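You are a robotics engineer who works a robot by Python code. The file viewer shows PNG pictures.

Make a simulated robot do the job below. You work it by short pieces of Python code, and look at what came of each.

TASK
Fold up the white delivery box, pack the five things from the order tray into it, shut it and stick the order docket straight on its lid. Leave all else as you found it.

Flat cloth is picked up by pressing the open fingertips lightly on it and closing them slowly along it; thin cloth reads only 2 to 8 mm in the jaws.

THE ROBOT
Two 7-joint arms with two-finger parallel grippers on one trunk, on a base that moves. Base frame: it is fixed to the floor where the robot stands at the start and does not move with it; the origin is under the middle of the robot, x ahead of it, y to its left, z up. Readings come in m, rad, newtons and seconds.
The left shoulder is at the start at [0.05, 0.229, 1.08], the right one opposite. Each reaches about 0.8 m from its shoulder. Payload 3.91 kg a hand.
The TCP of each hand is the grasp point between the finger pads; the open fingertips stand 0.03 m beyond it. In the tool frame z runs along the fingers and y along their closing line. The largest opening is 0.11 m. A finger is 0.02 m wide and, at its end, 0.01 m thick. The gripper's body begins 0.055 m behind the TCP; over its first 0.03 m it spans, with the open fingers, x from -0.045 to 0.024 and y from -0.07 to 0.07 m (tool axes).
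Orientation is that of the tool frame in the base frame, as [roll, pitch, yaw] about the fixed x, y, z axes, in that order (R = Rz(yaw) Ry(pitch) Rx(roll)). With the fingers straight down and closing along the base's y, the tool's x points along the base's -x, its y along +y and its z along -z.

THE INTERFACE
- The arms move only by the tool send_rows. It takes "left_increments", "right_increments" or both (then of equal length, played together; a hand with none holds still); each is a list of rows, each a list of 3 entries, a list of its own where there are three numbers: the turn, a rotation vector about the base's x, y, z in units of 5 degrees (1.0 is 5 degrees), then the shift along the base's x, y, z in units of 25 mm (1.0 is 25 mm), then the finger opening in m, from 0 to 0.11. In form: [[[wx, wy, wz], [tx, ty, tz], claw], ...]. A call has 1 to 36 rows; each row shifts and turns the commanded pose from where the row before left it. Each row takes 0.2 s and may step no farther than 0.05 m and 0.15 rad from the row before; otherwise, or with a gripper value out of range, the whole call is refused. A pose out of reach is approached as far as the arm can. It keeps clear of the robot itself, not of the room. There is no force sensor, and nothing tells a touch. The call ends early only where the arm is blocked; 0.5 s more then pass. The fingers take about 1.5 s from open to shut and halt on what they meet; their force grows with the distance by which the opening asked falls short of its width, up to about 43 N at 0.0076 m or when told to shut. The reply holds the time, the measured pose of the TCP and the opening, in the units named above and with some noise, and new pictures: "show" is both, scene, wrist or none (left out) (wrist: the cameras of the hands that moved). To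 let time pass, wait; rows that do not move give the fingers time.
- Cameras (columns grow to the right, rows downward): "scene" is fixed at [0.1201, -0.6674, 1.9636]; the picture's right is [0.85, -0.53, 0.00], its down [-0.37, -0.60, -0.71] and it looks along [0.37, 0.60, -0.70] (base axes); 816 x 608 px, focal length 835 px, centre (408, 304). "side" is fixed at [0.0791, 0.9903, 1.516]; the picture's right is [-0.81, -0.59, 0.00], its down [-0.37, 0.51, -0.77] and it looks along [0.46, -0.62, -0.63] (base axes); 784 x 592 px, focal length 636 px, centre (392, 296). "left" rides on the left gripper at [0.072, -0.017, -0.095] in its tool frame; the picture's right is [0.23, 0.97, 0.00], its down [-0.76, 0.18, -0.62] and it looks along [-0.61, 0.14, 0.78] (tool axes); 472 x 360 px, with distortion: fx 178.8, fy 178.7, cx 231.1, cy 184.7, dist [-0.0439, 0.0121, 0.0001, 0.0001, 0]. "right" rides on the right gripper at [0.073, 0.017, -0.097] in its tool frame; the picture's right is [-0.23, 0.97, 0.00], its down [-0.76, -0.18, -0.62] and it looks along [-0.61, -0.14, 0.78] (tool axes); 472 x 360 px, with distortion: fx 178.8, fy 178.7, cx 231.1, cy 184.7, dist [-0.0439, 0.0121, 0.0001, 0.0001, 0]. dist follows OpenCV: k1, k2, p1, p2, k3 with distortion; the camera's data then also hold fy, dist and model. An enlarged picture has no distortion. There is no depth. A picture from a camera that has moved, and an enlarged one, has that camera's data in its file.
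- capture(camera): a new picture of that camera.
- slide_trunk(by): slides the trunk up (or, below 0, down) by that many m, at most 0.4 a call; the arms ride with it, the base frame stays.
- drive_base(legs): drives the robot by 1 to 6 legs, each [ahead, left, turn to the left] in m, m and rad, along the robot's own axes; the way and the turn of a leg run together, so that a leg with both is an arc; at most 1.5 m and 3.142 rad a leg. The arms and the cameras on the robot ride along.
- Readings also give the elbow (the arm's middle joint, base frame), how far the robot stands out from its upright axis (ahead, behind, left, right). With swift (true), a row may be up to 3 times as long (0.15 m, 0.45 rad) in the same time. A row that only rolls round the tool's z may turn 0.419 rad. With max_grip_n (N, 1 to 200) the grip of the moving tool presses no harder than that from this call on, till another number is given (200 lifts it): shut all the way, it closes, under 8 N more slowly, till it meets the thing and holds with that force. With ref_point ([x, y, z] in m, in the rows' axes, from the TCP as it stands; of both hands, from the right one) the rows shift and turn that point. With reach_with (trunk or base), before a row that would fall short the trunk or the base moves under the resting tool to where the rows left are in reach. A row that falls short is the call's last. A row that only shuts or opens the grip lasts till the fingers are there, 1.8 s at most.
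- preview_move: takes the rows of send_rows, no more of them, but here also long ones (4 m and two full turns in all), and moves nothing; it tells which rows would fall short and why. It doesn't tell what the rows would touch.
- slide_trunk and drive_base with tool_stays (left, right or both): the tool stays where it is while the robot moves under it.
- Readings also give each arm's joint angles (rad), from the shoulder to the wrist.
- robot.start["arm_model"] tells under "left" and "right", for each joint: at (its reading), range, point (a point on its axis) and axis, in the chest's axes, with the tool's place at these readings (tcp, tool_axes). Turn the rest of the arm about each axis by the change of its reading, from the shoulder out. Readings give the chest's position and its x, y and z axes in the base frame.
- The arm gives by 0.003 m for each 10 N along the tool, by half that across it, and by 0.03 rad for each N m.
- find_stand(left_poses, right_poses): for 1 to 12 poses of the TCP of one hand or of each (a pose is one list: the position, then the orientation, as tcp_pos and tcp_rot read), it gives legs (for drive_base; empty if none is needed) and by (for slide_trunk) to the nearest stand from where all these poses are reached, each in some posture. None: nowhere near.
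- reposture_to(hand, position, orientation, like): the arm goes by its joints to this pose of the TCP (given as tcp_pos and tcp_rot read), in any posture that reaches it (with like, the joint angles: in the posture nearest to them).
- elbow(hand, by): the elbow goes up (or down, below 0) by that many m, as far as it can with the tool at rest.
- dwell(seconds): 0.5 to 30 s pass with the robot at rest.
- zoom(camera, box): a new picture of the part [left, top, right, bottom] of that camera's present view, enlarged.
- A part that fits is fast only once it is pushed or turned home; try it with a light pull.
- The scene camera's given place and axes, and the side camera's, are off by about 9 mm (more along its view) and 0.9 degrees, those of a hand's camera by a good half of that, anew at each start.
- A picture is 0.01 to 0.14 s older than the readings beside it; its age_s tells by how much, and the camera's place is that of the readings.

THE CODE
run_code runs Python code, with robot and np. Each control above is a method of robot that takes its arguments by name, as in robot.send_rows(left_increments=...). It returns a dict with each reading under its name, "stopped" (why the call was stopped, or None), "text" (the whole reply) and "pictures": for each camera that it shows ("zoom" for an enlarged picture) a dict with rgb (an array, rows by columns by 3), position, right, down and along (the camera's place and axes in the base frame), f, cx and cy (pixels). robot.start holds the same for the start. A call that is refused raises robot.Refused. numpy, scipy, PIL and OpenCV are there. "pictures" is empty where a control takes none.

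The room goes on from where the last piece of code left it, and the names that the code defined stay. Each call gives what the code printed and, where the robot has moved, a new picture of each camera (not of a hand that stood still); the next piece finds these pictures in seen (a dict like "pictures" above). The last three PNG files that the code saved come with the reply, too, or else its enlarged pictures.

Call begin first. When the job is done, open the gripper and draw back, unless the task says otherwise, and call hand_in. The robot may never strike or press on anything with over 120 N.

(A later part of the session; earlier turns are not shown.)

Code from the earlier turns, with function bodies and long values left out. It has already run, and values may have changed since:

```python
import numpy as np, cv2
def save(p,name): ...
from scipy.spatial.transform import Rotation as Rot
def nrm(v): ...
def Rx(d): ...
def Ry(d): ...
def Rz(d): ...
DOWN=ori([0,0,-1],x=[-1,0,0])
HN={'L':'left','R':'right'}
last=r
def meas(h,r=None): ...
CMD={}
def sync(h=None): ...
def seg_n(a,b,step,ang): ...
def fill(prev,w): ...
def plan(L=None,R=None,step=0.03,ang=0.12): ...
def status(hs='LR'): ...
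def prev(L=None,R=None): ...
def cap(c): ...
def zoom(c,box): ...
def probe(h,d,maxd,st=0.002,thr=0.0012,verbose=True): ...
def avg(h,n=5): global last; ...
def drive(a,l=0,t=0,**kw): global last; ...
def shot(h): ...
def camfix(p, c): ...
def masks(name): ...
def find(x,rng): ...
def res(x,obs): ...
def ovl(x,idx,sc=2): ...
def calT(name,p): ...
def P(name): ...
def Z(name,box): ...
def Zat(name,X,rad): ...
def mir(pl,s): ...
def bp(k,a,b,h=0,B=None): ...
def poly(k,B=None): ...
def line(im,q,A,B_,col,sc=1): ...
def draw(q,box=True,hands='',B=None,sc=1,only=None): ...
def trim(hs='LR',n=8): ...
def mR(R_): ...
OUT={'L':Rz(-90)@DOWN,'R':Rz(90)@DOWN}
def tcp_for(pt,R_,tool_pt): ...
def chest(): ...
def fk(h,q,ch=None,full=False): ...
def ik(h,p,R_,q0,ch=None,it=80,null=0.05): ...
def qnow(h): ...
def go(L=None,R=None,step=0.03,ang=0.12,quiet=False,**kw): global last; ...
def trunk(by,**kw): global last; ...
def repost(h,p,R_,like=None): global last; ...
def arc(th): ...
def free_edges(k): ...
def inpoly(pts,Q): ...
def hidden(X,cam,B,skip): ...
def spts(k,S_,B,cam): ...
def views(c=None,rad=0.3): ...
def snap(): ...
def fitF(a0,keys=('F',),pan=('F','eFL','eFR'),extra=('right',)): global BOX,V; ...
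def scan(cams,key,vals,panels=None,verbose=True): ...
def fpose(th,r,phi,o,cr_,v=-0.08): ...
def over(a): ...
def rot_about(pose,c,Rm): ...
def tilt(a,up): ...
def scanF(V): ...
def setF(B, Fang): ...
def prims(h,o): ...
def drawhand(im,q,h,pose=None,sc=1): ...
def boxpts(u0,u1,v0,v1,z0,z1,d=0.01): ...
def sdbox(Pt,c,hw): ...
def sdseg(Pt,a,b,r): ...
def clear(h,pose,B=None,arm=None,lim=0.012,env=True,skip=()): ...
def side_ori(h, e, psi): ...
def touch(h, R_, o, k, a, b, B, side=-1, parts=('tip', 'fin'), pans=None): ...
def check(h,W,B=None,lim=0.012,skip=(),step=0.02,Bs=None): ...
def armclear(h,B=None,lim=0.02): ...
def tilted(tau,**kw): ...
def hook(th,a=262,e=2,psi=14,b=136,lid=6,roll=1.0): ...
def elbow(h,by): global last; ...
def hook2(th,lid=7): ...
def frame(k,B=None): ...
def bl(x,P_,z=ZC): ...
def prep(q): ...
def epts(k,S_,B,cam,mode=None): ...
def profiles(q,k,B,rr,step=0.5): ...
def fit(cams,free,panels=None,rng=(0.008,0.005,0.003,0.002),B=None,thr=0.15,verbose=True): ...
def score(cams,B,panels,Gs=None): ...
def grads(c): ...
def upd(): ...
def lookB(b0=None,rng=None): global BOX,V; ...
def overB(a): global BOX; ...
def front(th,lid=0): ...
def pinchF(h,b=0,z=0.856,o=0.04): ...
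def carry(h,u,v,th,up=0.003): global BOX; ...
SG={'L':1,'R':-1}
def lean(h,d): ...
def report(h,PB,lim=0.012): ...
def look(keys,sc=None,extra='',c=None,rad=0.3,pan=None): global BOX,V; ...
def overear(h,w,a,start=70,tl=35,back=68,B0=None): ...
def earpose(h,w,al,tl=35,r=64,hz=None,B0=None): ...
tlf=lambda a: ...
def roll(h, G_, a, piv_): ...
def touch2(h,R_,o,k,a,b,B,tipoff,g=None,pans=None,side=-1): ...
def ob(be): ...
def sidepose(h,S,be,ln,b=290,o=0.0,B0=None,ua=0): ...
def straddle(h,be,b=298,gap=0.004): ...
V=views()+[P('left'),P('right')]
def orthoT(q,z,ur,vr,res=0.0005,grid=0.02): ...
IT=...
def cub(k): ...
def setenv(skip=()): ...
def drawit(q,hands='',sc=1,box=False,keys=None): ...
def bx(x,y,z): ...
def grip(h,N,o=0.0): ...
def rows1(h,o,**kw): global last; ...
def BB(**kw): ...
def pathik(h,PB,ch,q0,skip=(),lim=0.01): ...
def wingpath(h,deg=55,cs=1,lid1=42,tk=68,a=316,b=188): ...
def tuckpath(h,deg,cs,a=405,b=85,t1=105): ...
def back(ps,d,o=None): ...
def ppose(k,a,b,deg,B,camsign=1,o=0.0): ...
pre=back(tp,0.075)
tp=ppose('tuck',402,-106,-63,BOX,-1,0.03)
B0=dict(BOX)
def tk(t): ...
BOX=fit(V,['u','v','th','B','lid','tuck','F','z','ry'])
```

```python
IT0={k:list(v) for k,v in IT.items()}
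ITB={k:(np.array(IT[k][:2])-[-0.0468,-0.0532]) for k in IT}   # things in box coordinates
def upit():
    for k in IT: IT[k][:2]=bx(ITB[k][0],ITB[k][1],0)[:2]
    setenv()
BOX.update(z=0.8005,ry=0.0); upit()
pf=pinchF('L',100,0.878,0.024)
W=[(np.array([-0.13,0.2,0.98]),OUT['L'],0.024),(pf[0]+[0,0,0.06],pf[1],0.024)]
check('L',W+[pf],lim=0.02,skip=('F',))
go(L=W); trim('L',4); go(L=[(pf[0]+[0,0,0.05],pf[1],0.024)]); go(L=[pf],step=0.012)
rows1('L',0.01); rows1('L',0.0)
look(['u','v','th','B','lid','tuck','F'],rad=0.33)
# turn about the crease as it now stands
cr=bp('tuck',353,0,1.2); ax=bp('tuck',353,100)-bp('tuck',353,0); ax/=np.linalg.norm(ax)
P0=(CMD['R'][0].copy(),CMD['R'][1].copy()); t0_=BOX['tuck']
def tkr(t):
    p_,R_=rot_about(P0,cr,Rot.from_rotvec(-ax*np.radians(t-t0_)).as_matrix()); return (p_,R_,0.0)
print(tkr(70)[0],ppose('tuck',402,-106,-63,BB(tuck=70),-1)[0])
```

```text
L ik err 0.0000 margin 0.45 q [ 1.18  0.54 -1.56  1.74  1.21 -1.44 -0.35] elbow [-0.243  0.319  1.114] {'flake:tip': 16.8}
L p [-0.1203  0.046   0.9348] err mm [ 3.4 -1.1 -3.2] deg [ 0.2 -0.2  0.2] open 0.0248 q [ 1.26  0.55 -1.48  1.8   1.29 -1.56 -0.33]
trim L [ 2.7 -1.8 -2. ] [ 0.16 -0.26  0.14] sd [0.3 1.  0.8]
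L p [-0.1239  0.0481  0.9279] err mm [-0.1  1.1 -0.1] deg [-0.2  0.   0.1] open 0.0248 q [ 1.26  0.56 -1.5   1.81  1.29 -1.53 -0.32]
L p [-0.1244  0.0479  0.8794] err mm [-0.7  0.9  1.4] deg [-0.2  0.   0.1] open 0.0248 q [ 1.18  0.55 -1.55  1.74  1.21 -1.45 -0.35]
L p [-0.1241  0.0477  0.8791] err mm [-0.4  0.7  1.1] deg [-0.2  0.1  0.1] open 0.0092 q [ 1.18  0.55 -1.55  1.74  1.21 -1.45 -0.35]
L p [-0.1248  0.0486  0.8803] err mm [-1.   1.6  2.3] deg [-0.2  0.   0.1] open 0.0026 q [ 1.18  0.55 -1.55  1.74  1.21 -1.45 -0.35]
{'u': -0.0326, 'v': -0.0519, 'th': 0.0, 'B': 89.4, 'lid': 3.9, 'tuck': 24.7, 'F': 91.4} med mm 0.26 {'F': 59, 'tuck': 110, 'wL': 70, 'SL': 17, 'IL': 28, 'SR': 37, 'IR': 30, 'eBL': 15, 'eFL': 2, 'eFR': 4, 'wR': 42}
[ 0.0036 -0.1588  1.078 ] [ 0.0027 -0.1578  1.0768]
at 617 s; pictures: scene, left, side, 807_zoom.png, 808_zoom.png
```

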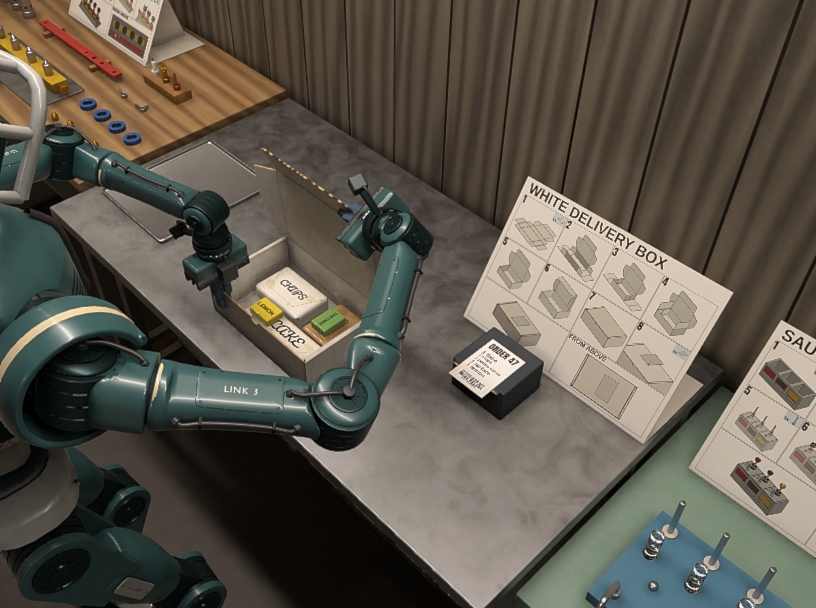

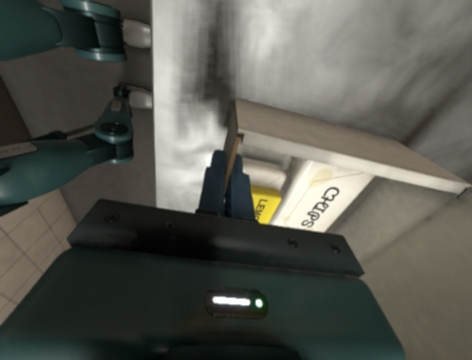

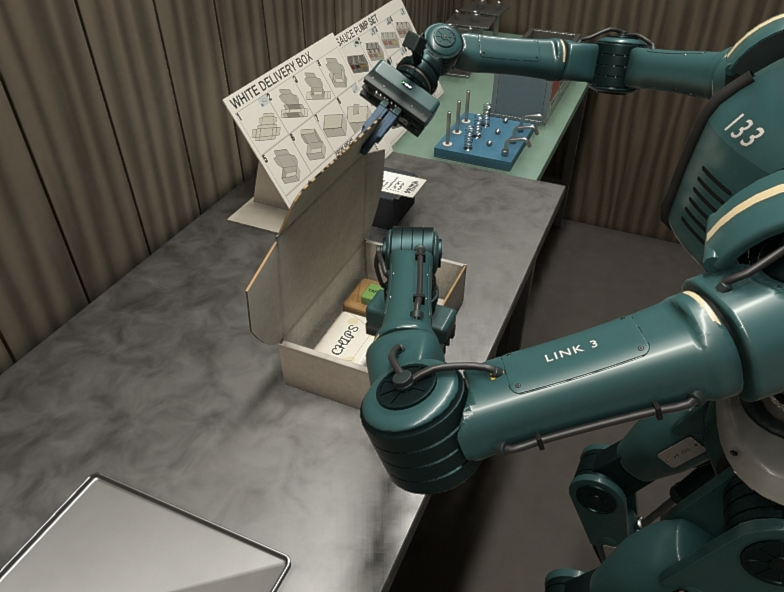

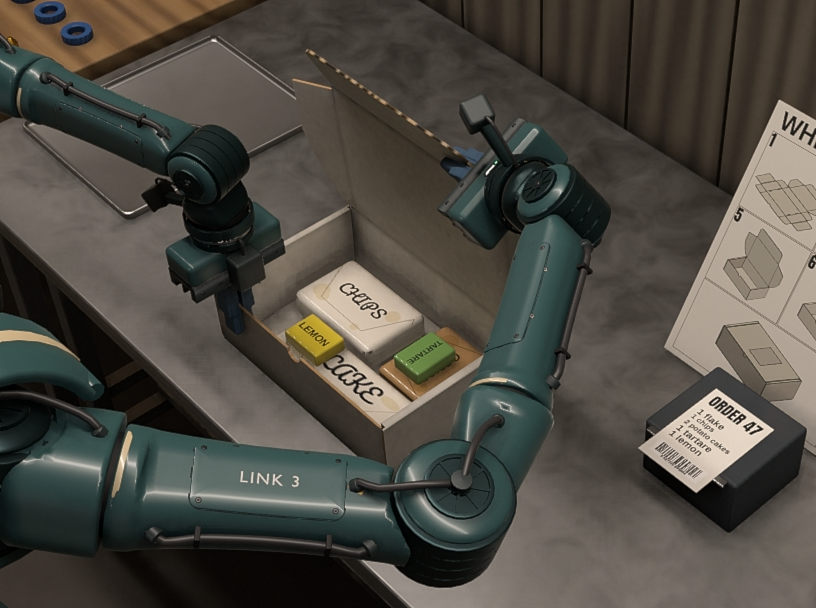

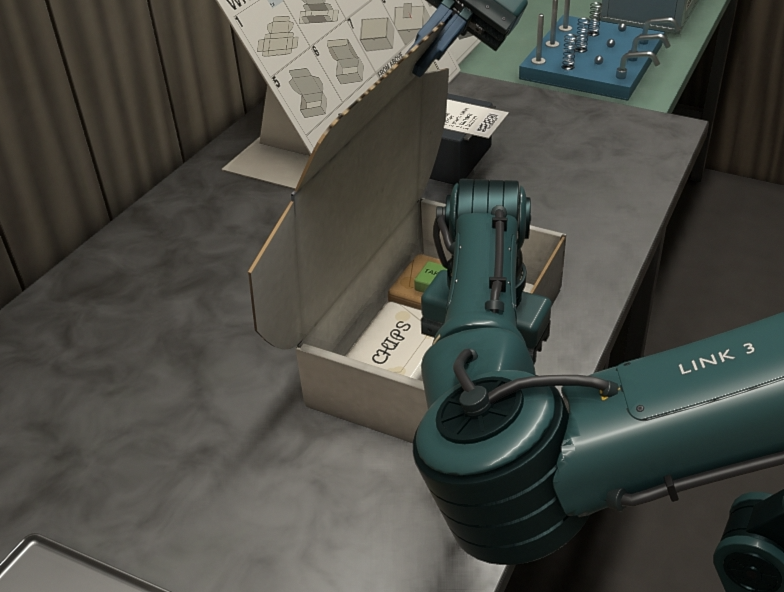

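```python
PB=[(tkr(t),BB(tuck=t)) for t in np.linspace(25,102,9)]
em,mg,worst,out=pathik('R',PB,chest(),qnow('R'),skip=('tuck',),lim=0.015); print(em,mg,worst,np.round(out[-1][0],2),np.round(out[-1][1][5],3))
go(R=[tkr(t) for t in np.linspace(28,64,10)],ang=0.08)
BOX['tuck']=64; look(['u','v','th','B','lid','tuck'],rad=0.33)
save(draw(V[0],hands='R'),'a.png')
if abs(BOX['u']+0.0326)<0.003 and abs(BOX['lid']-4)<3:
    go(R=[tkr(t) for t in np.linspace(68,101,9)],ang=0.08)
    BOX['tuck']=101; look(['u','v','th','B','lid','tuck'],rad=0.33)
    save(draw(V[0],hands='R'),'b.png'); save(draw(V[1],hands='R'),'c.png')
```

```text
4.924696817867941e-16 0.5920502624522133 {} [ 0.49  0.57 -0.51  1.56  2.27 -0.69 -0.12] [-0.081 -0.328  1.027]
R p [ 0.0053 -0.1589  1.0821] err mm [-0.2 -0.1 -0.6] deg [-0.3  0.8  0.3] open 0.0022 q [ 0.9   0.83 -0.95  1.66  2.15 -0.55  0.92]
{'u': -0.0337, 'v': -0.0522, 'th': -0.1, 'B': 89.3, 'lid': 3.8, 'tuck': 63.6} med mm 0.26 {'F': 59, 'tuck': 111, 'wL': 64, 'SL': 16, 'IL': 27, 'eFR': 16, 'wR': 44, 'SR': 44, 'IR': 27, 'eBL': 15, 'eFL': 3}
R p [ 0.0006 -0.1593  1.0528] err mm [-1.  -0.6  0.6] deg [-0.4  0.2  0.3] open 0.0022 q [ 0.49  0.56 -0.5   1.56  2.24 -0.69 -0.08]
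{'u': -0.034, 'v': -0.0525, 'th': 0.0, 'B': 89.2, 'lid': 4.5, 'tuck': 100.1} med mm 0.24 {'F': 58, 'tuck': 114, 'wL': 69, 'SL': 17, 'IL': 28, 'eFR': 13, 'wR': 59, 'SR': 44, 'IR': 30, 'eBL': 16}
at 621 s; pictures: scene, right, side, a.png, b.png, c.png
```

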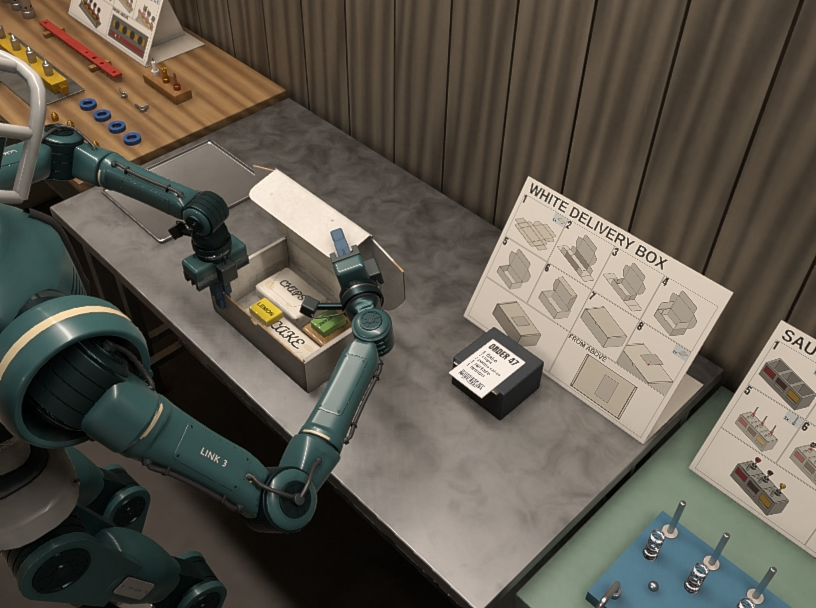

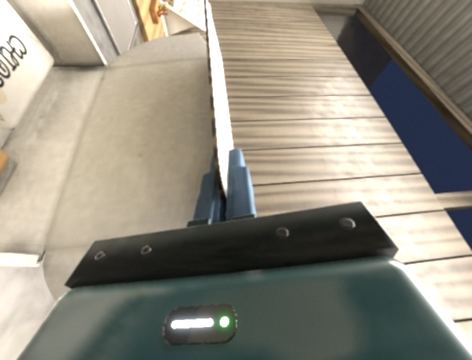

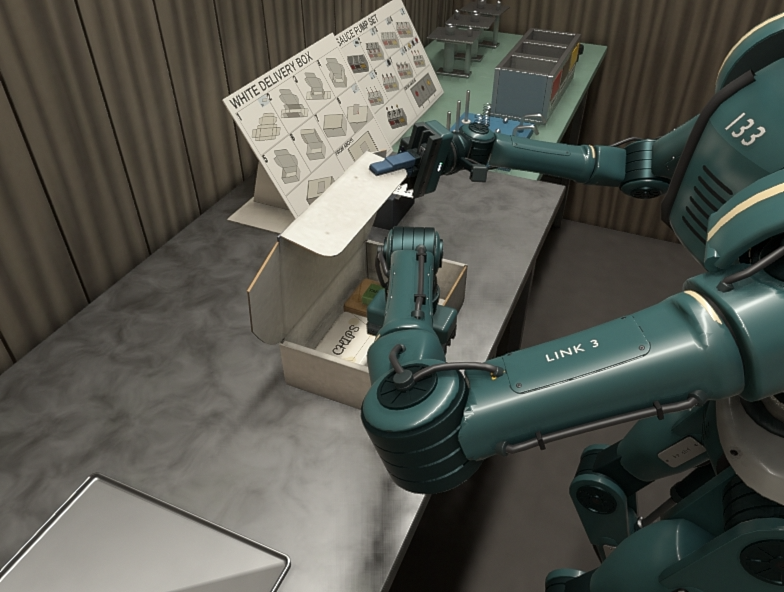

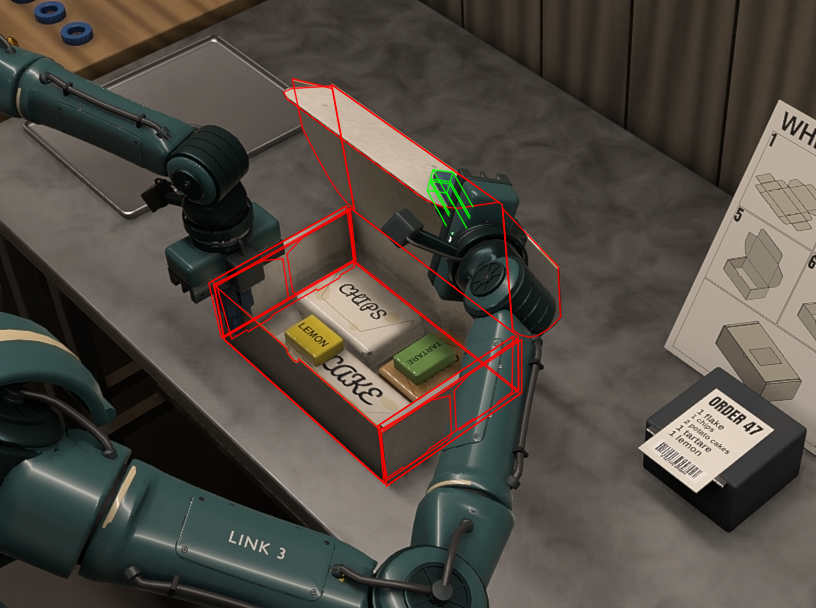

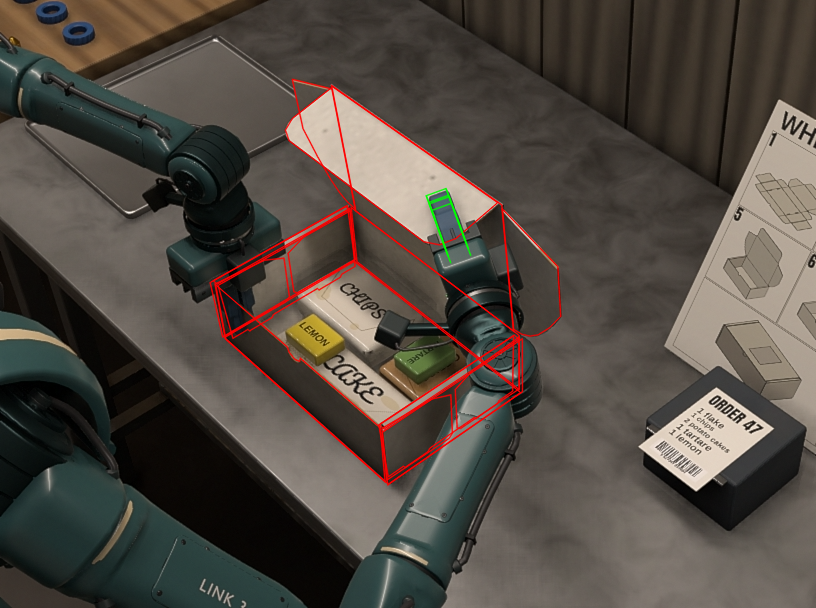

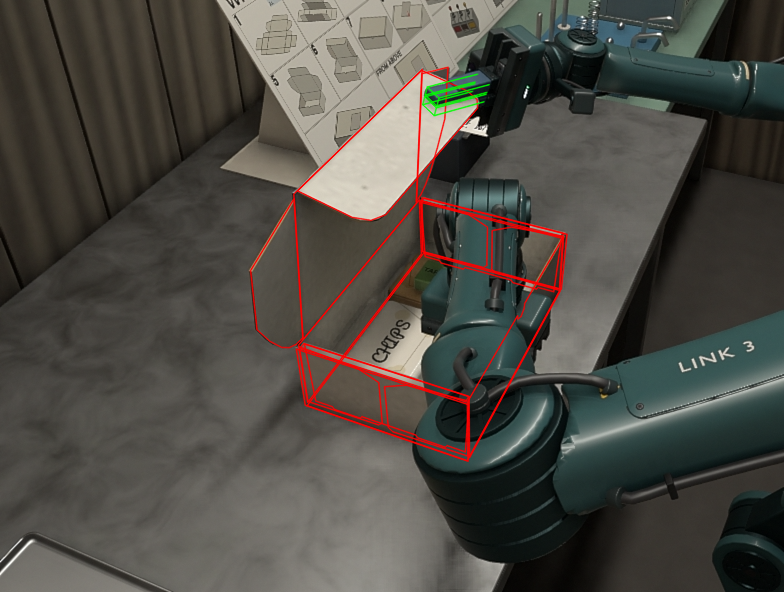

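```python
go(R=[tkr(t) for t in np.linspace(96,66,7)],ang=0.1)
ps=tkr(66)
go(R=[(ps[0],ps[1],0.012),(ps[0],ps[1],0.03),(ps[0],ps[1],0.04)])
go(R=[back((ps[0],ps[1],0.04),0.085)],step=0.015)
BOX['tuck']=66
look(['u','v','th','B','lid','tuck','wL','wR'],sc=[('tuck',(45,85),['tuck'])],rad=0.33,extra='R')
save(draw(V[0],hands='R'),'b.png'); save(draw(V[1],hands='R'),'c.png')
```

```text
R p [ 0.0047 -0.1586  1.0798] err mm [-0.2  0.1 -1.3] deg [-0.2  0.   0.3] open 0.0022 q [ 0.86  0.82 -0.91  1.66  2.14 -0.55  0.85]
R p [ 0.0043 -0.1597  1.0807] err mm [-0.5 -0.9 -0.4] deg [-0.2  0.2  0.3] open 0.0402 q [ 0.86  0.82 -0.91  1.66  2.14 -0.55  0.86]
R p [-0.0325 -0.2342  1.0932] err mm [-0.9  0.2 -1. ] deg [-0.2  0.2  0.3] open 0.0402 q [ 0.71  1.04 -0.75  1.77  2.34 -0.64  0.73]
tuck = 53.0 score 413 next 102
{'u': -0.0341, 'v': -0.0524, 'th': 0.0, 'B': 89.9, 'lid': -0.2, 'tuck': 63.9, 'wL': 0.2, 'wR': -0.9} med mm 0.32 {'F': 94, 'tuck': 167, 'wL': 88, 'SL': 35, 'IL': 64, 'eFR': 13, 'wR': 52, 'SR': 55, 'IR': 31, 'eBL': 16}
at 626 s; pictures: scene, right, side, b.png, c.png
```

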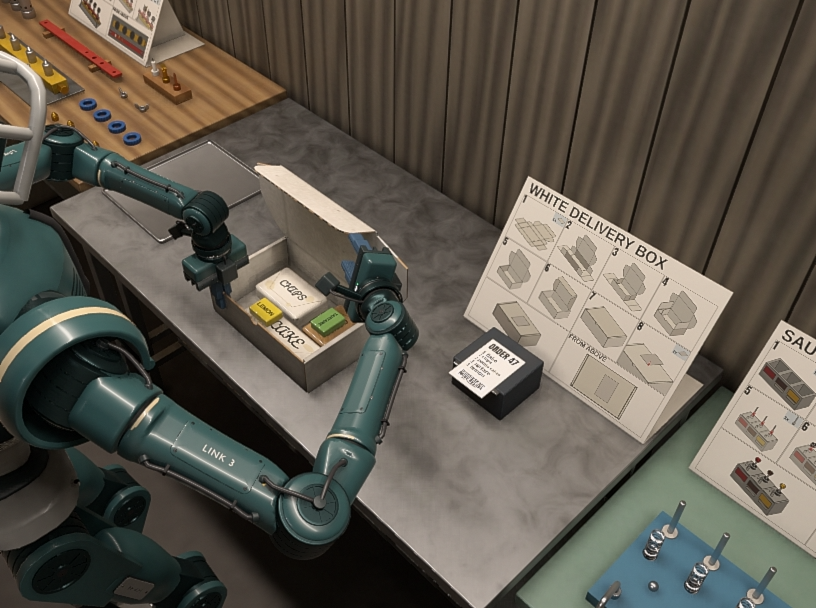

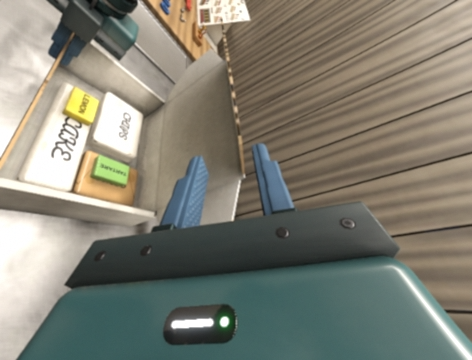

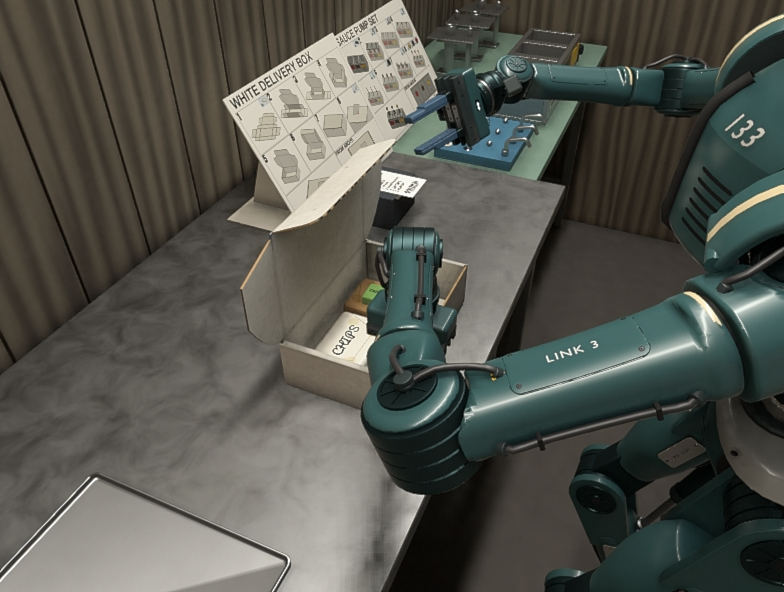

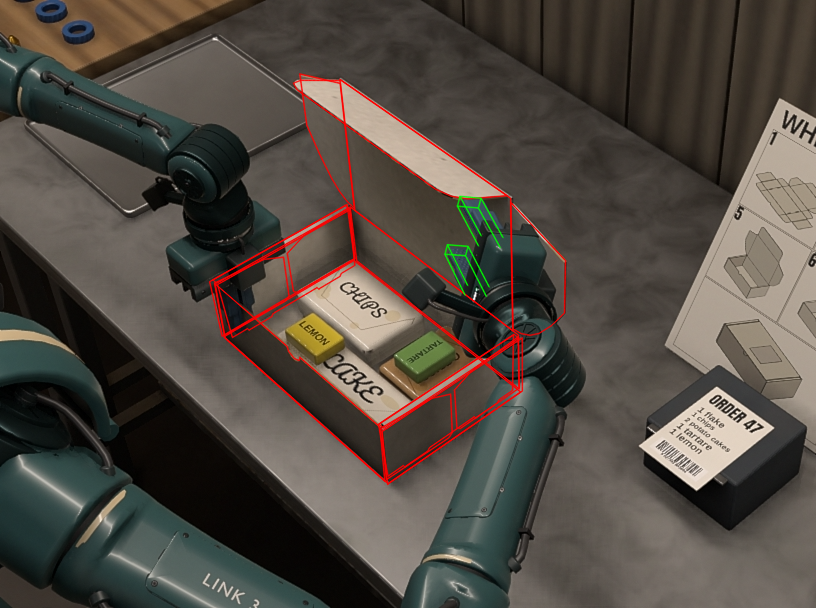

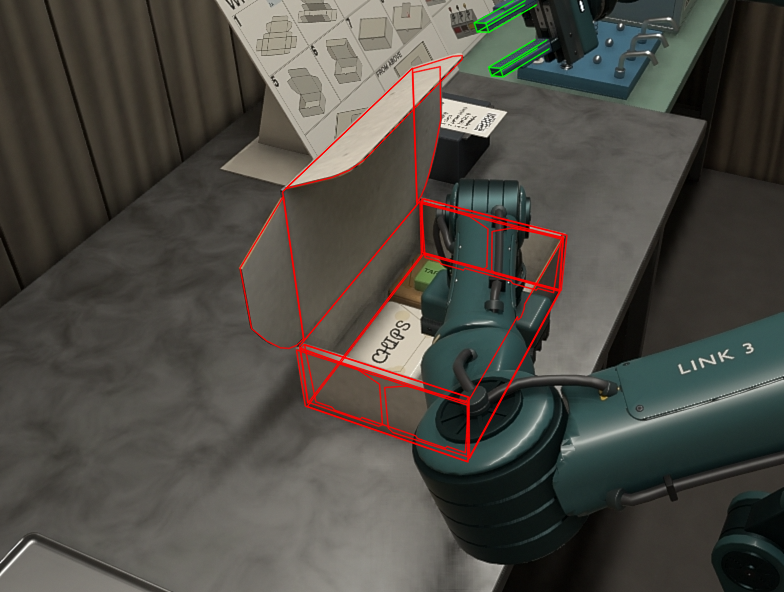

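```python
WA,WB,WD=314,188,56
def wp(h,B,o=0.0):
    s=SG[h] if SG['L']>0 else -SG[h]
    return ppose('w'+h,WA,s*WB,s*WD,B,-s,o)
print(SG)
pL=wp('L',BOX,0.03); pR=wp('R',BOX,0.03); print(pL,pR)
for h in 'LR':
    PB=[(wp(h,B),B) for B in [BB(wL=w,wR=w) for w in np.linspace(0,97,8)]+[BB(wL=97,wR=97,lid=l) for l in np.linspace(10,50,5)]]
    em,mg,worst,out=pathik(h,PB,chest(),[1.17,0.55,-0.94,0.84,1.99,-1.49,-1.39],skip=('w'+h,),lim=0.02); print(h,em,mg,worst,np.round(out[0][0],2),np.round(out[-1][0],2))
WL=[(CMD['L'][0]+[0,0,0.07],None,0.024),(np.array([-0.08,0.22,1.03]),None,0.03),back(pL,0.07)]
WR=[back(CMD['R'],0.03),(np.array([-0.03,-0.33,1.08]),pR[1],0.03),back(pR,0.07)]
check('L',WL,lim=0.02,skip=('F',)); check('R',WR,lim=0.02)
```

```text
{'L': 1, 'R': -1}
(array([0.0588, 0.1345, 1.0235]), array([[-0.0067,  1.    ,  0.0007],
       [ 0.5604,  0.0044, -0.8282],
       [-0.8282, -0.0052, -0.5604]]), 0.03) (array([ 0.06  , -0.2399,  1.023 ]), array([[ 0.0048, -0.9999, -0.0163],
       [-0.5579, -0.0162,  0.8297],
       [-0.8299,  0.0051, -0.5579]]), 0.03)
L 5.055111312611162e-16 0.444298704550838 {'tuck:bump': 8.1, 'base:cam': 17.6, 'F:rail': 10.7, 'F:cam': 11.0, 'eFL:rail': 12.3, 'SL:rail': 9.3, 'spL:mnt': 19.8, 'spL:rail': 10.9, 'IL:rail': 11.7, 'table:cam': 1.0} [ 1.17  0.53 -0.93  0.82  2.   -1.48 -1.43] [ 0.5   0.55 -1.44  1.73 -1.3  -1.45  1.98]
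R 5.155057860298763e-16 0.4434174650643521 {'tuck:bump': 8.1, 'base:cam': 17.6, 'F:rail': 10.7, 'F:cam': 11.0, 'eFR:rail': 12.3, 'SR:rail': 9.3, 'spR:mnt': 19.8, 'spR:rail': 10.9, 'IR:rail': 11.7, 'table:cam': 0.7} [ 1.18  0.53 -0.93  0.8   2.   -1.49 -1.44] [ 0.49  0.55 -1.43  1.73 -1.31 -1.44  1.99]
L ik err 0.0000 margin 0.34 q [ 1.31  0.62 -1.06  0.73  2.14 -1.57 -1.49] elbow [-0.242  0.343  1.158] {'wL:tip': 18.7}
R ik err 0.0000 margin 0.30 q [ 1.24  0.52 -0.72  0.64  1.84 -1.71 -1.5 ] elbow [-0.233 -0.423  1.141] {}
at 626 s; pictures: none, as the robot has not moved
```

```python
rows1('L',0.012); rows1('L',0.024)
go(L=[WL[0]],step=0.015)
go(L=WL[1:],R=WR)
trim('LR',6)
go(L=[back(pL,0.065)],R=[back(pR,0.065)])
look(['u','v','th','B','lid','tuck','wL','wR'],rad=0.33,extra='LR')
save(draw(V[0],hands='LR'),'a.png'); save(draw(V[2],hands='L',sc=2),'b.png'); save(draw(V[3],hands='R',sc=2),'c.png')
```

```text
L p [-0.1231  0.0477  0.8781] err mm [0.6 0.7 0.1] deg [-0.1  0.   0. ] open 0.0114 q [ 1.18  0.55 -1.55  1.74  1.21 -1.45 -0.35]
L p [-0.1231  0.0476  0.8781] err mm [0.6 0.6 0.1] deg [-0.2  0.   0. ] open 0.0235 q [ 1.18  0.55 -1.55  1.74  1.21 -1.45 -0.35]
L p [-0.1251  0.0486  0.9502] err mm [-1.3  1.5  2.2] deg [-0.1 -0.   0. ] open 0.0235 q [ 1.3   0.57 -1.48  1.83  1.34 -1.57 -0.32]
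L p [0.0577 0.194  1.0637] err mm [-1.1  1.5  1. ] deg [0.2 0.2 0.1] open 0.0303 q [ 1.3   0.61 -1.02  0.71  2.1  -1.59 -1.49]
R p [ 0.0609 -0.2969  1.0641] err mm [-0.3  1.1  2.1] deg [-0.1 -0.3  0. ] open 0.0306 q [ 1.23  0.51 -0.69  0.64  1.81 -1.71 -1.5 ]
trim L [-0.5  1.2  0.5] [0.14 0.24 0.09] sd [0.9 0.6 0.5]
trim R [-0.9  0.2  1.5] [ 0.04 -0.33 -0.14] sd [0.3 0.6 0.7]
L p [0.0604 0.1882 1.0607] err mm [ 1.6 -0.1  0.8] deg [-0.2 -0.1 -0.5] open 0.0303 q [ 1.29  0.59 -1.01  0.7   2.1  -1.59 -1.5 ]
R p [ 0.0609 -0.2961  1.0598] err mm [-0.2 -2.3  0.6] deg [-0.5  0.   0.4] open 0.0306 q [ 1.23  0.5  -0.69  0.63  1.8  -1.72 -1.5 ]
{'u': -0.0337, 'v': -0.0525, 'th': -0.1, 'B': 88.4, 'lid': 1.8, 'tuck': 64.4, 'wL': 2.1, 'wR': 0.9} med mm 0.48 {'F': 69, 'tuck': 228, 'wL': 140, 'SL': 36, 'IL': 57, 'eFR': 18, 'wR': 118, 'SR': 60, 'IR': 63, 'eBR': 10}
at 639 s; pictures: scene, right, left, side, a.png, b.png, c.png
```

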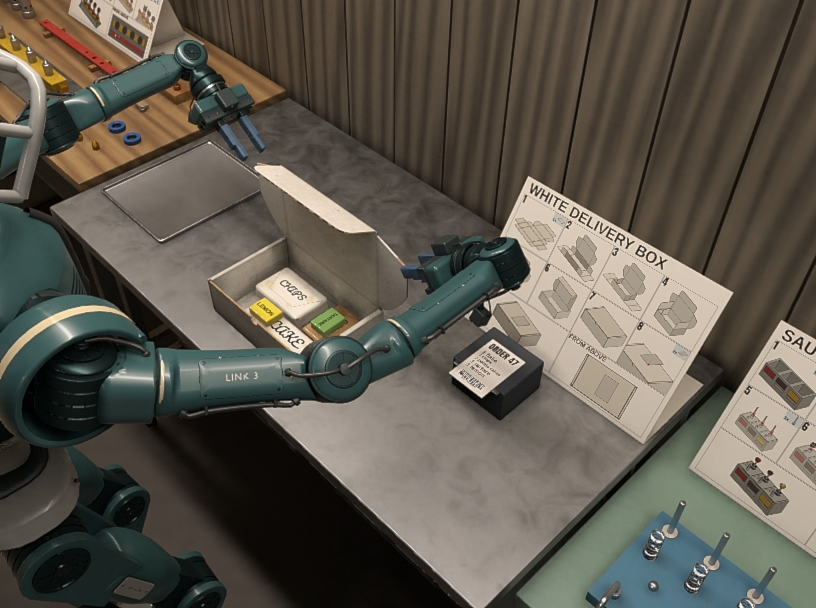

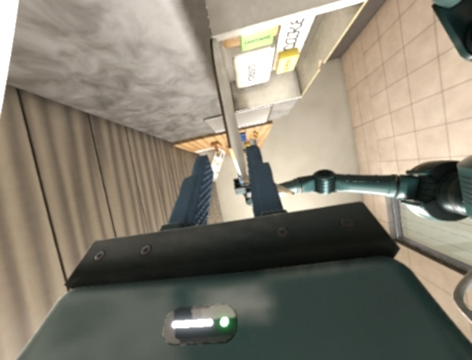

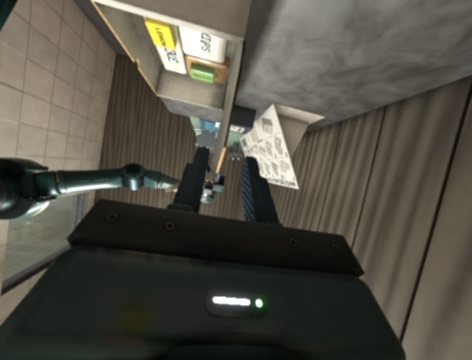

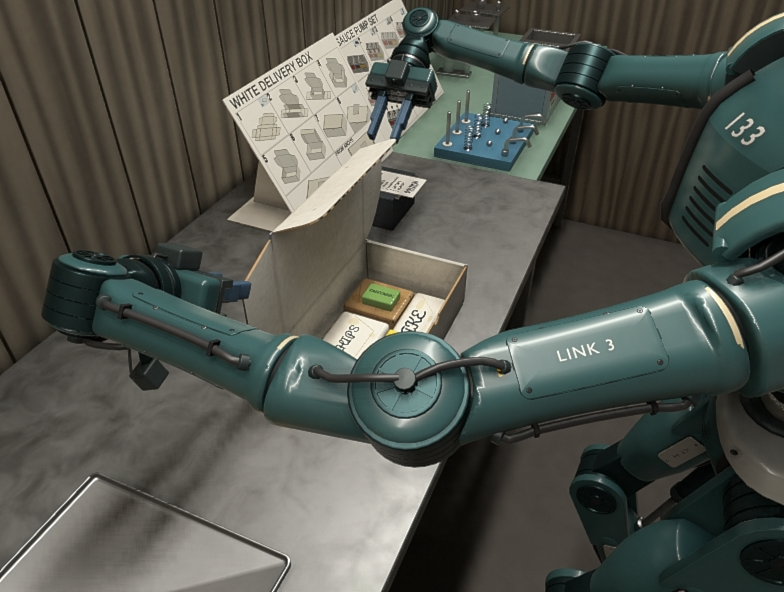

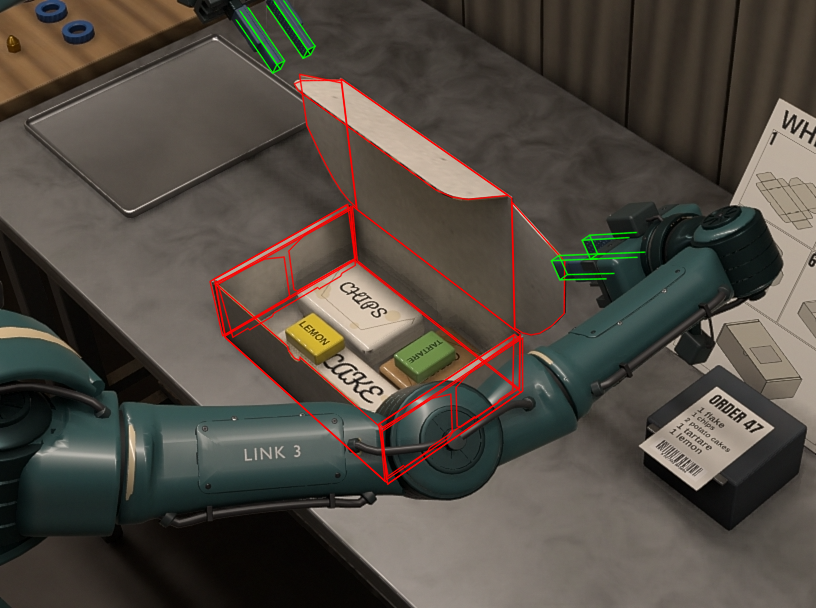

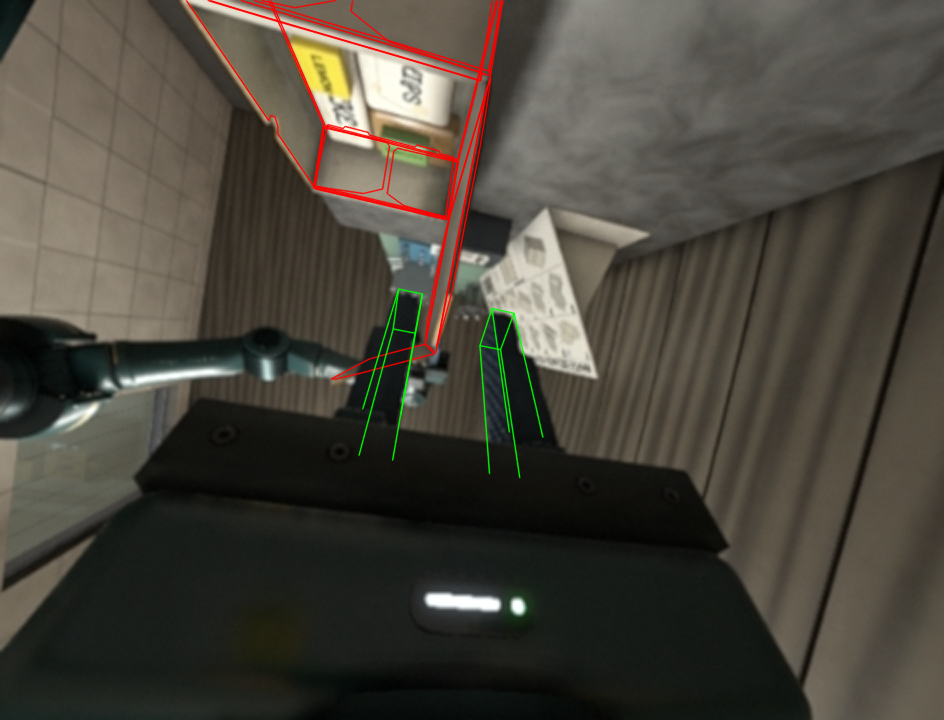

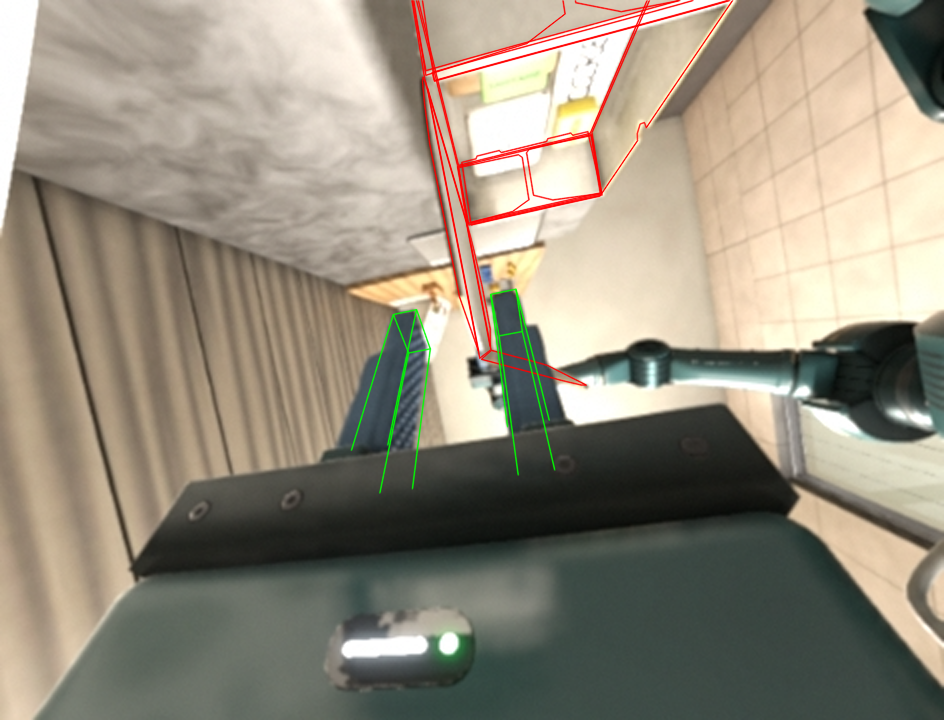

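```python
BOX.update(u=-0.0339,v=-0.0524,th=-0.05,B=89.2,lid=0.6,wL=0.6,wR=0.0)
B0=dict(BOX)
pL=wp('L',B0,0.03); pR=wp('R',B0,0.03)
go(L=[back(pL,0.03),pL],R=[back(pR,0.03),pR],step=0.012)
def both(o):
    global last
    z=[[[0,0,0],[0,0,0],float(o)]]
    last=robot.send_rows(left_increments=z,right_increments=z); CMD['L'][2]=CMD['R'][2]=o
both(0.012); both(0.0); status()
def wl(w,l=None):
    B=dict(B0); B.update(wL=w,wR=w)
    if l is not None: B['lid']=l
    return B
ws=np.linspace(3,35,11)
go(L=[wp('L',wl(w)) for w in ws],R=[wp('R',wl(w)) for w in ws],ang=0.07)
BOX.update(wL=35,wR=35)
look(['u','v','th','B','lid','tuck','wL','wR'],rad=0.33,extra='LR')
save(draw(V[0],hands='LR'),'a.png'); save(draw(V[1],hands='LR'),'b.png')
```

```text
L p [0.0609 0.1347 1.0228] err mm [ 1.3  0.3 -0.7] deg [-0.3 -0.1 -0.2] open 0.0303 q [ 1.22  0.56 -1.06  0.8   2.11 -1.44 -1.46]
R p [ 0.0596 -0.2404  1.0215] err mm [-0.2 -0.4 -1.5] deg [0.2 0.1 0.3] open 0.0306 q [ 1.11  0.46 -0.68  0.78  1.78 -1.58 -1.43]
L p [0.061  0.1346 1.0227] err mm [ 1.4  0.2 -0.8] deg [-0.3 -0.1 -0.2] open 0.0020 q [ 1.22  0.56 -1.06  0.8   2.11 -1.44 -1.46]
R p [ 0.0601 -0.2404  1.0214] err mm [ 0.2 -0.4 -1.6] deg [0.2 0.  0.2] open 0.0023 q [ 1.11  0.46 -0.68  0.78  1.78 -1.58 -1.43]
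L p [0.0285 0.1252 1.0242] err mm [0.4 0.1 0.6] deg [-0.2 -0.3 -0.4] open 0.0020 q [ 1.08  0.92 -1.17  1.6   1.75 -0.69 -0.57]
R p [ 0.0275 -0.2319  1.0225] err mm [-0.3 -1.2 -0.6] deg [ 0.2 -0.   0.5] open 0.0022 q [ 0.77  0.77 -0.68  1.59  1.5  -0.95 -0.56]
{'u': -0.0347, 'v': -0.0525, 'th': -0.4, 'B': 88.2, 'lid': 1.2, 'tuck': 64.5, 'wL': 34.6, 'wR': 33.1} med mm 0.32 {'F': 98, 'tuck': 195, 'wL': 80, 'SL': 36, 'IL': 55, 'eFR': 20, 'SR': 70, 'IR': 50, 'eFL': 5, 'wR': 88, 'eBR': 11}
at 645 s; pictures: scene, right, left, side, a.png, b.png
```

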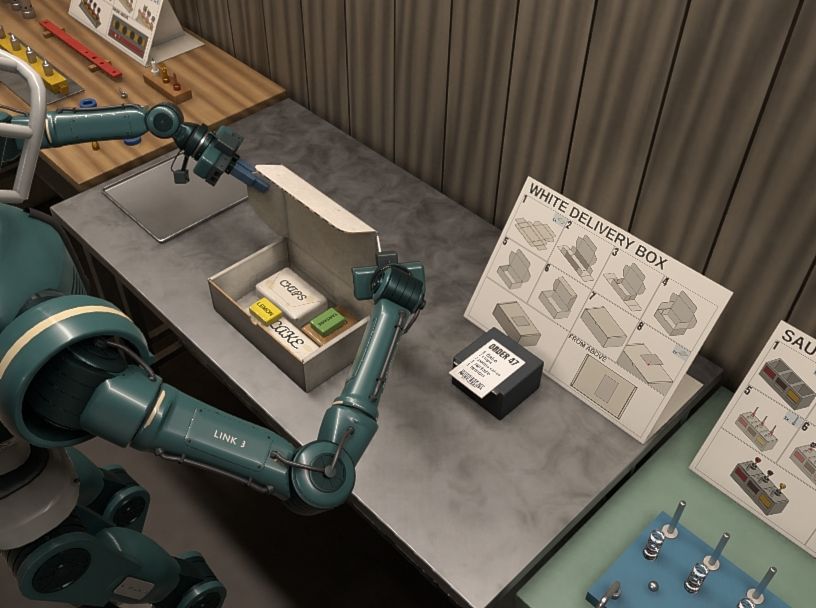

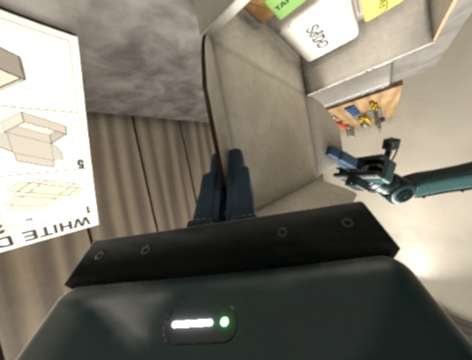

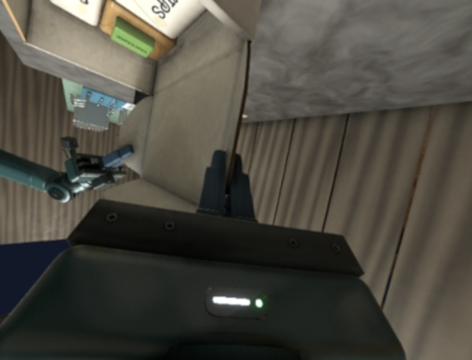

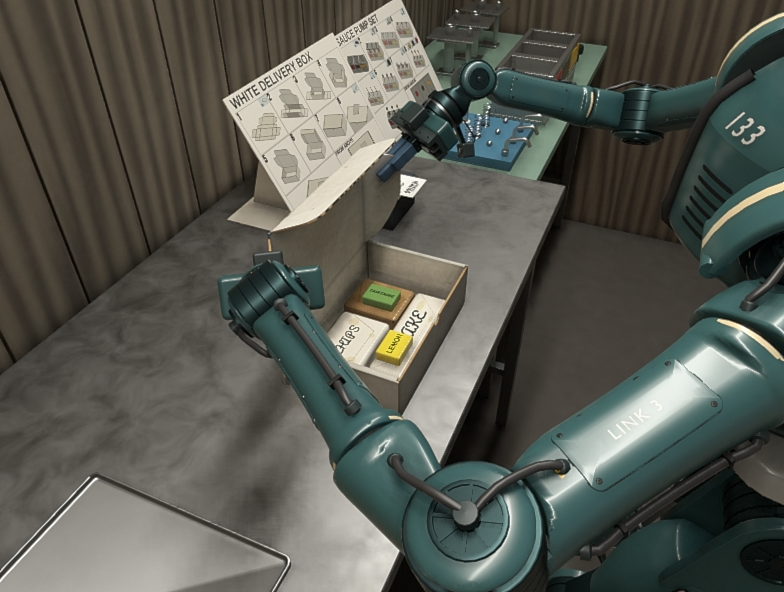

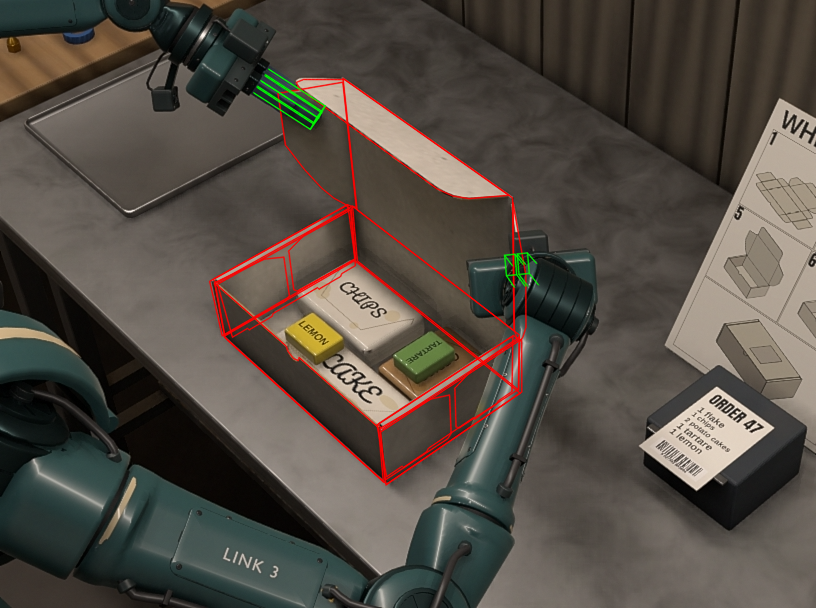

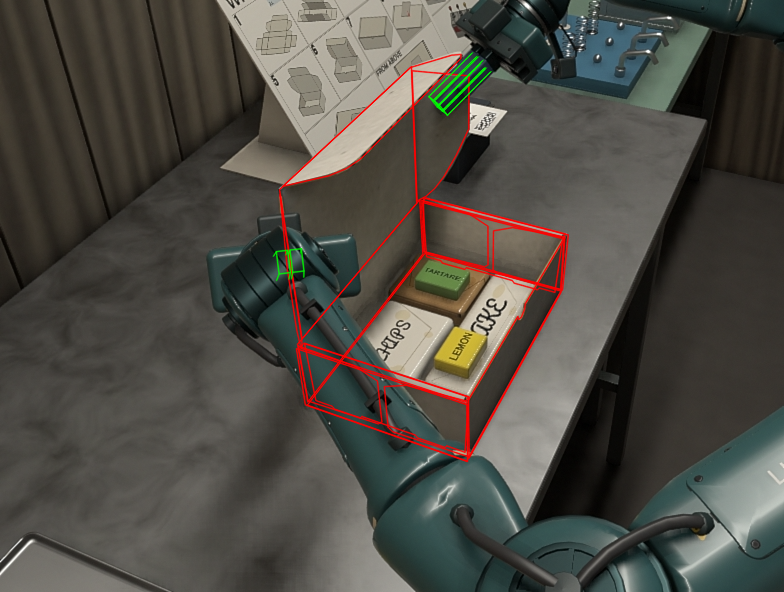

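```python
ws=np.linspace(39,97,16)
go(L=[wp('L',wl(w)) for w in ws],R=[wp('R',wl(w)) for w in ws],ang=0.08)
BOX.update(wL=97,wR=96)
look(['u','v','th','B','lid','tuck','wL','wR'],rad=0.33,extra='LR')
save(draw(V[0],hands='LR'),'a.png')
for h,n in (('L','b.png'),('R','c.png')):
    q=Zat(HN[h],bp('B',174,SG[h]*132)+[-0.02,0,0],0.06); save(np.hstack([q['rgb'],draw(q)]),n)
```

```text
L p [0.0032 0.0724 1.0251] err mm [-0.5 -0.9  1.5] deg [-0.1 -0.6 -0.8] open 0.0020 q [ 0.99  0.57 -1.18  1.94  0.18 -1.5   1.26]
R p [ 0.0033 -0.1788  1.0225] err mm [-0.2  0.  -0.8] deg [ 0.1 -0.5  0.4] open 0.0022 q [ 0.68  0.39 -0.8   1.94 -0.02 -1.52  0.94]
{'u': -0.0347, 'v': -0.0521, 'th': -0.3, 'B': 88.4, 'lid': 1.2, 'tuck': 64.4, 'wL': 95.4, 'wR': 95.8} med mm 0.28 {'F': 26, 'tuck': 141, 'wL': 65, 'IL': 13, 'eFR': 15, 'wR': 52, 'SR': 25, 'eBL': 15, 'eFL': 14, 'SL': 12, 'IR': 11}
at 649 s; pictures: scene, right, left, side, a.png, b.png, c.png
```

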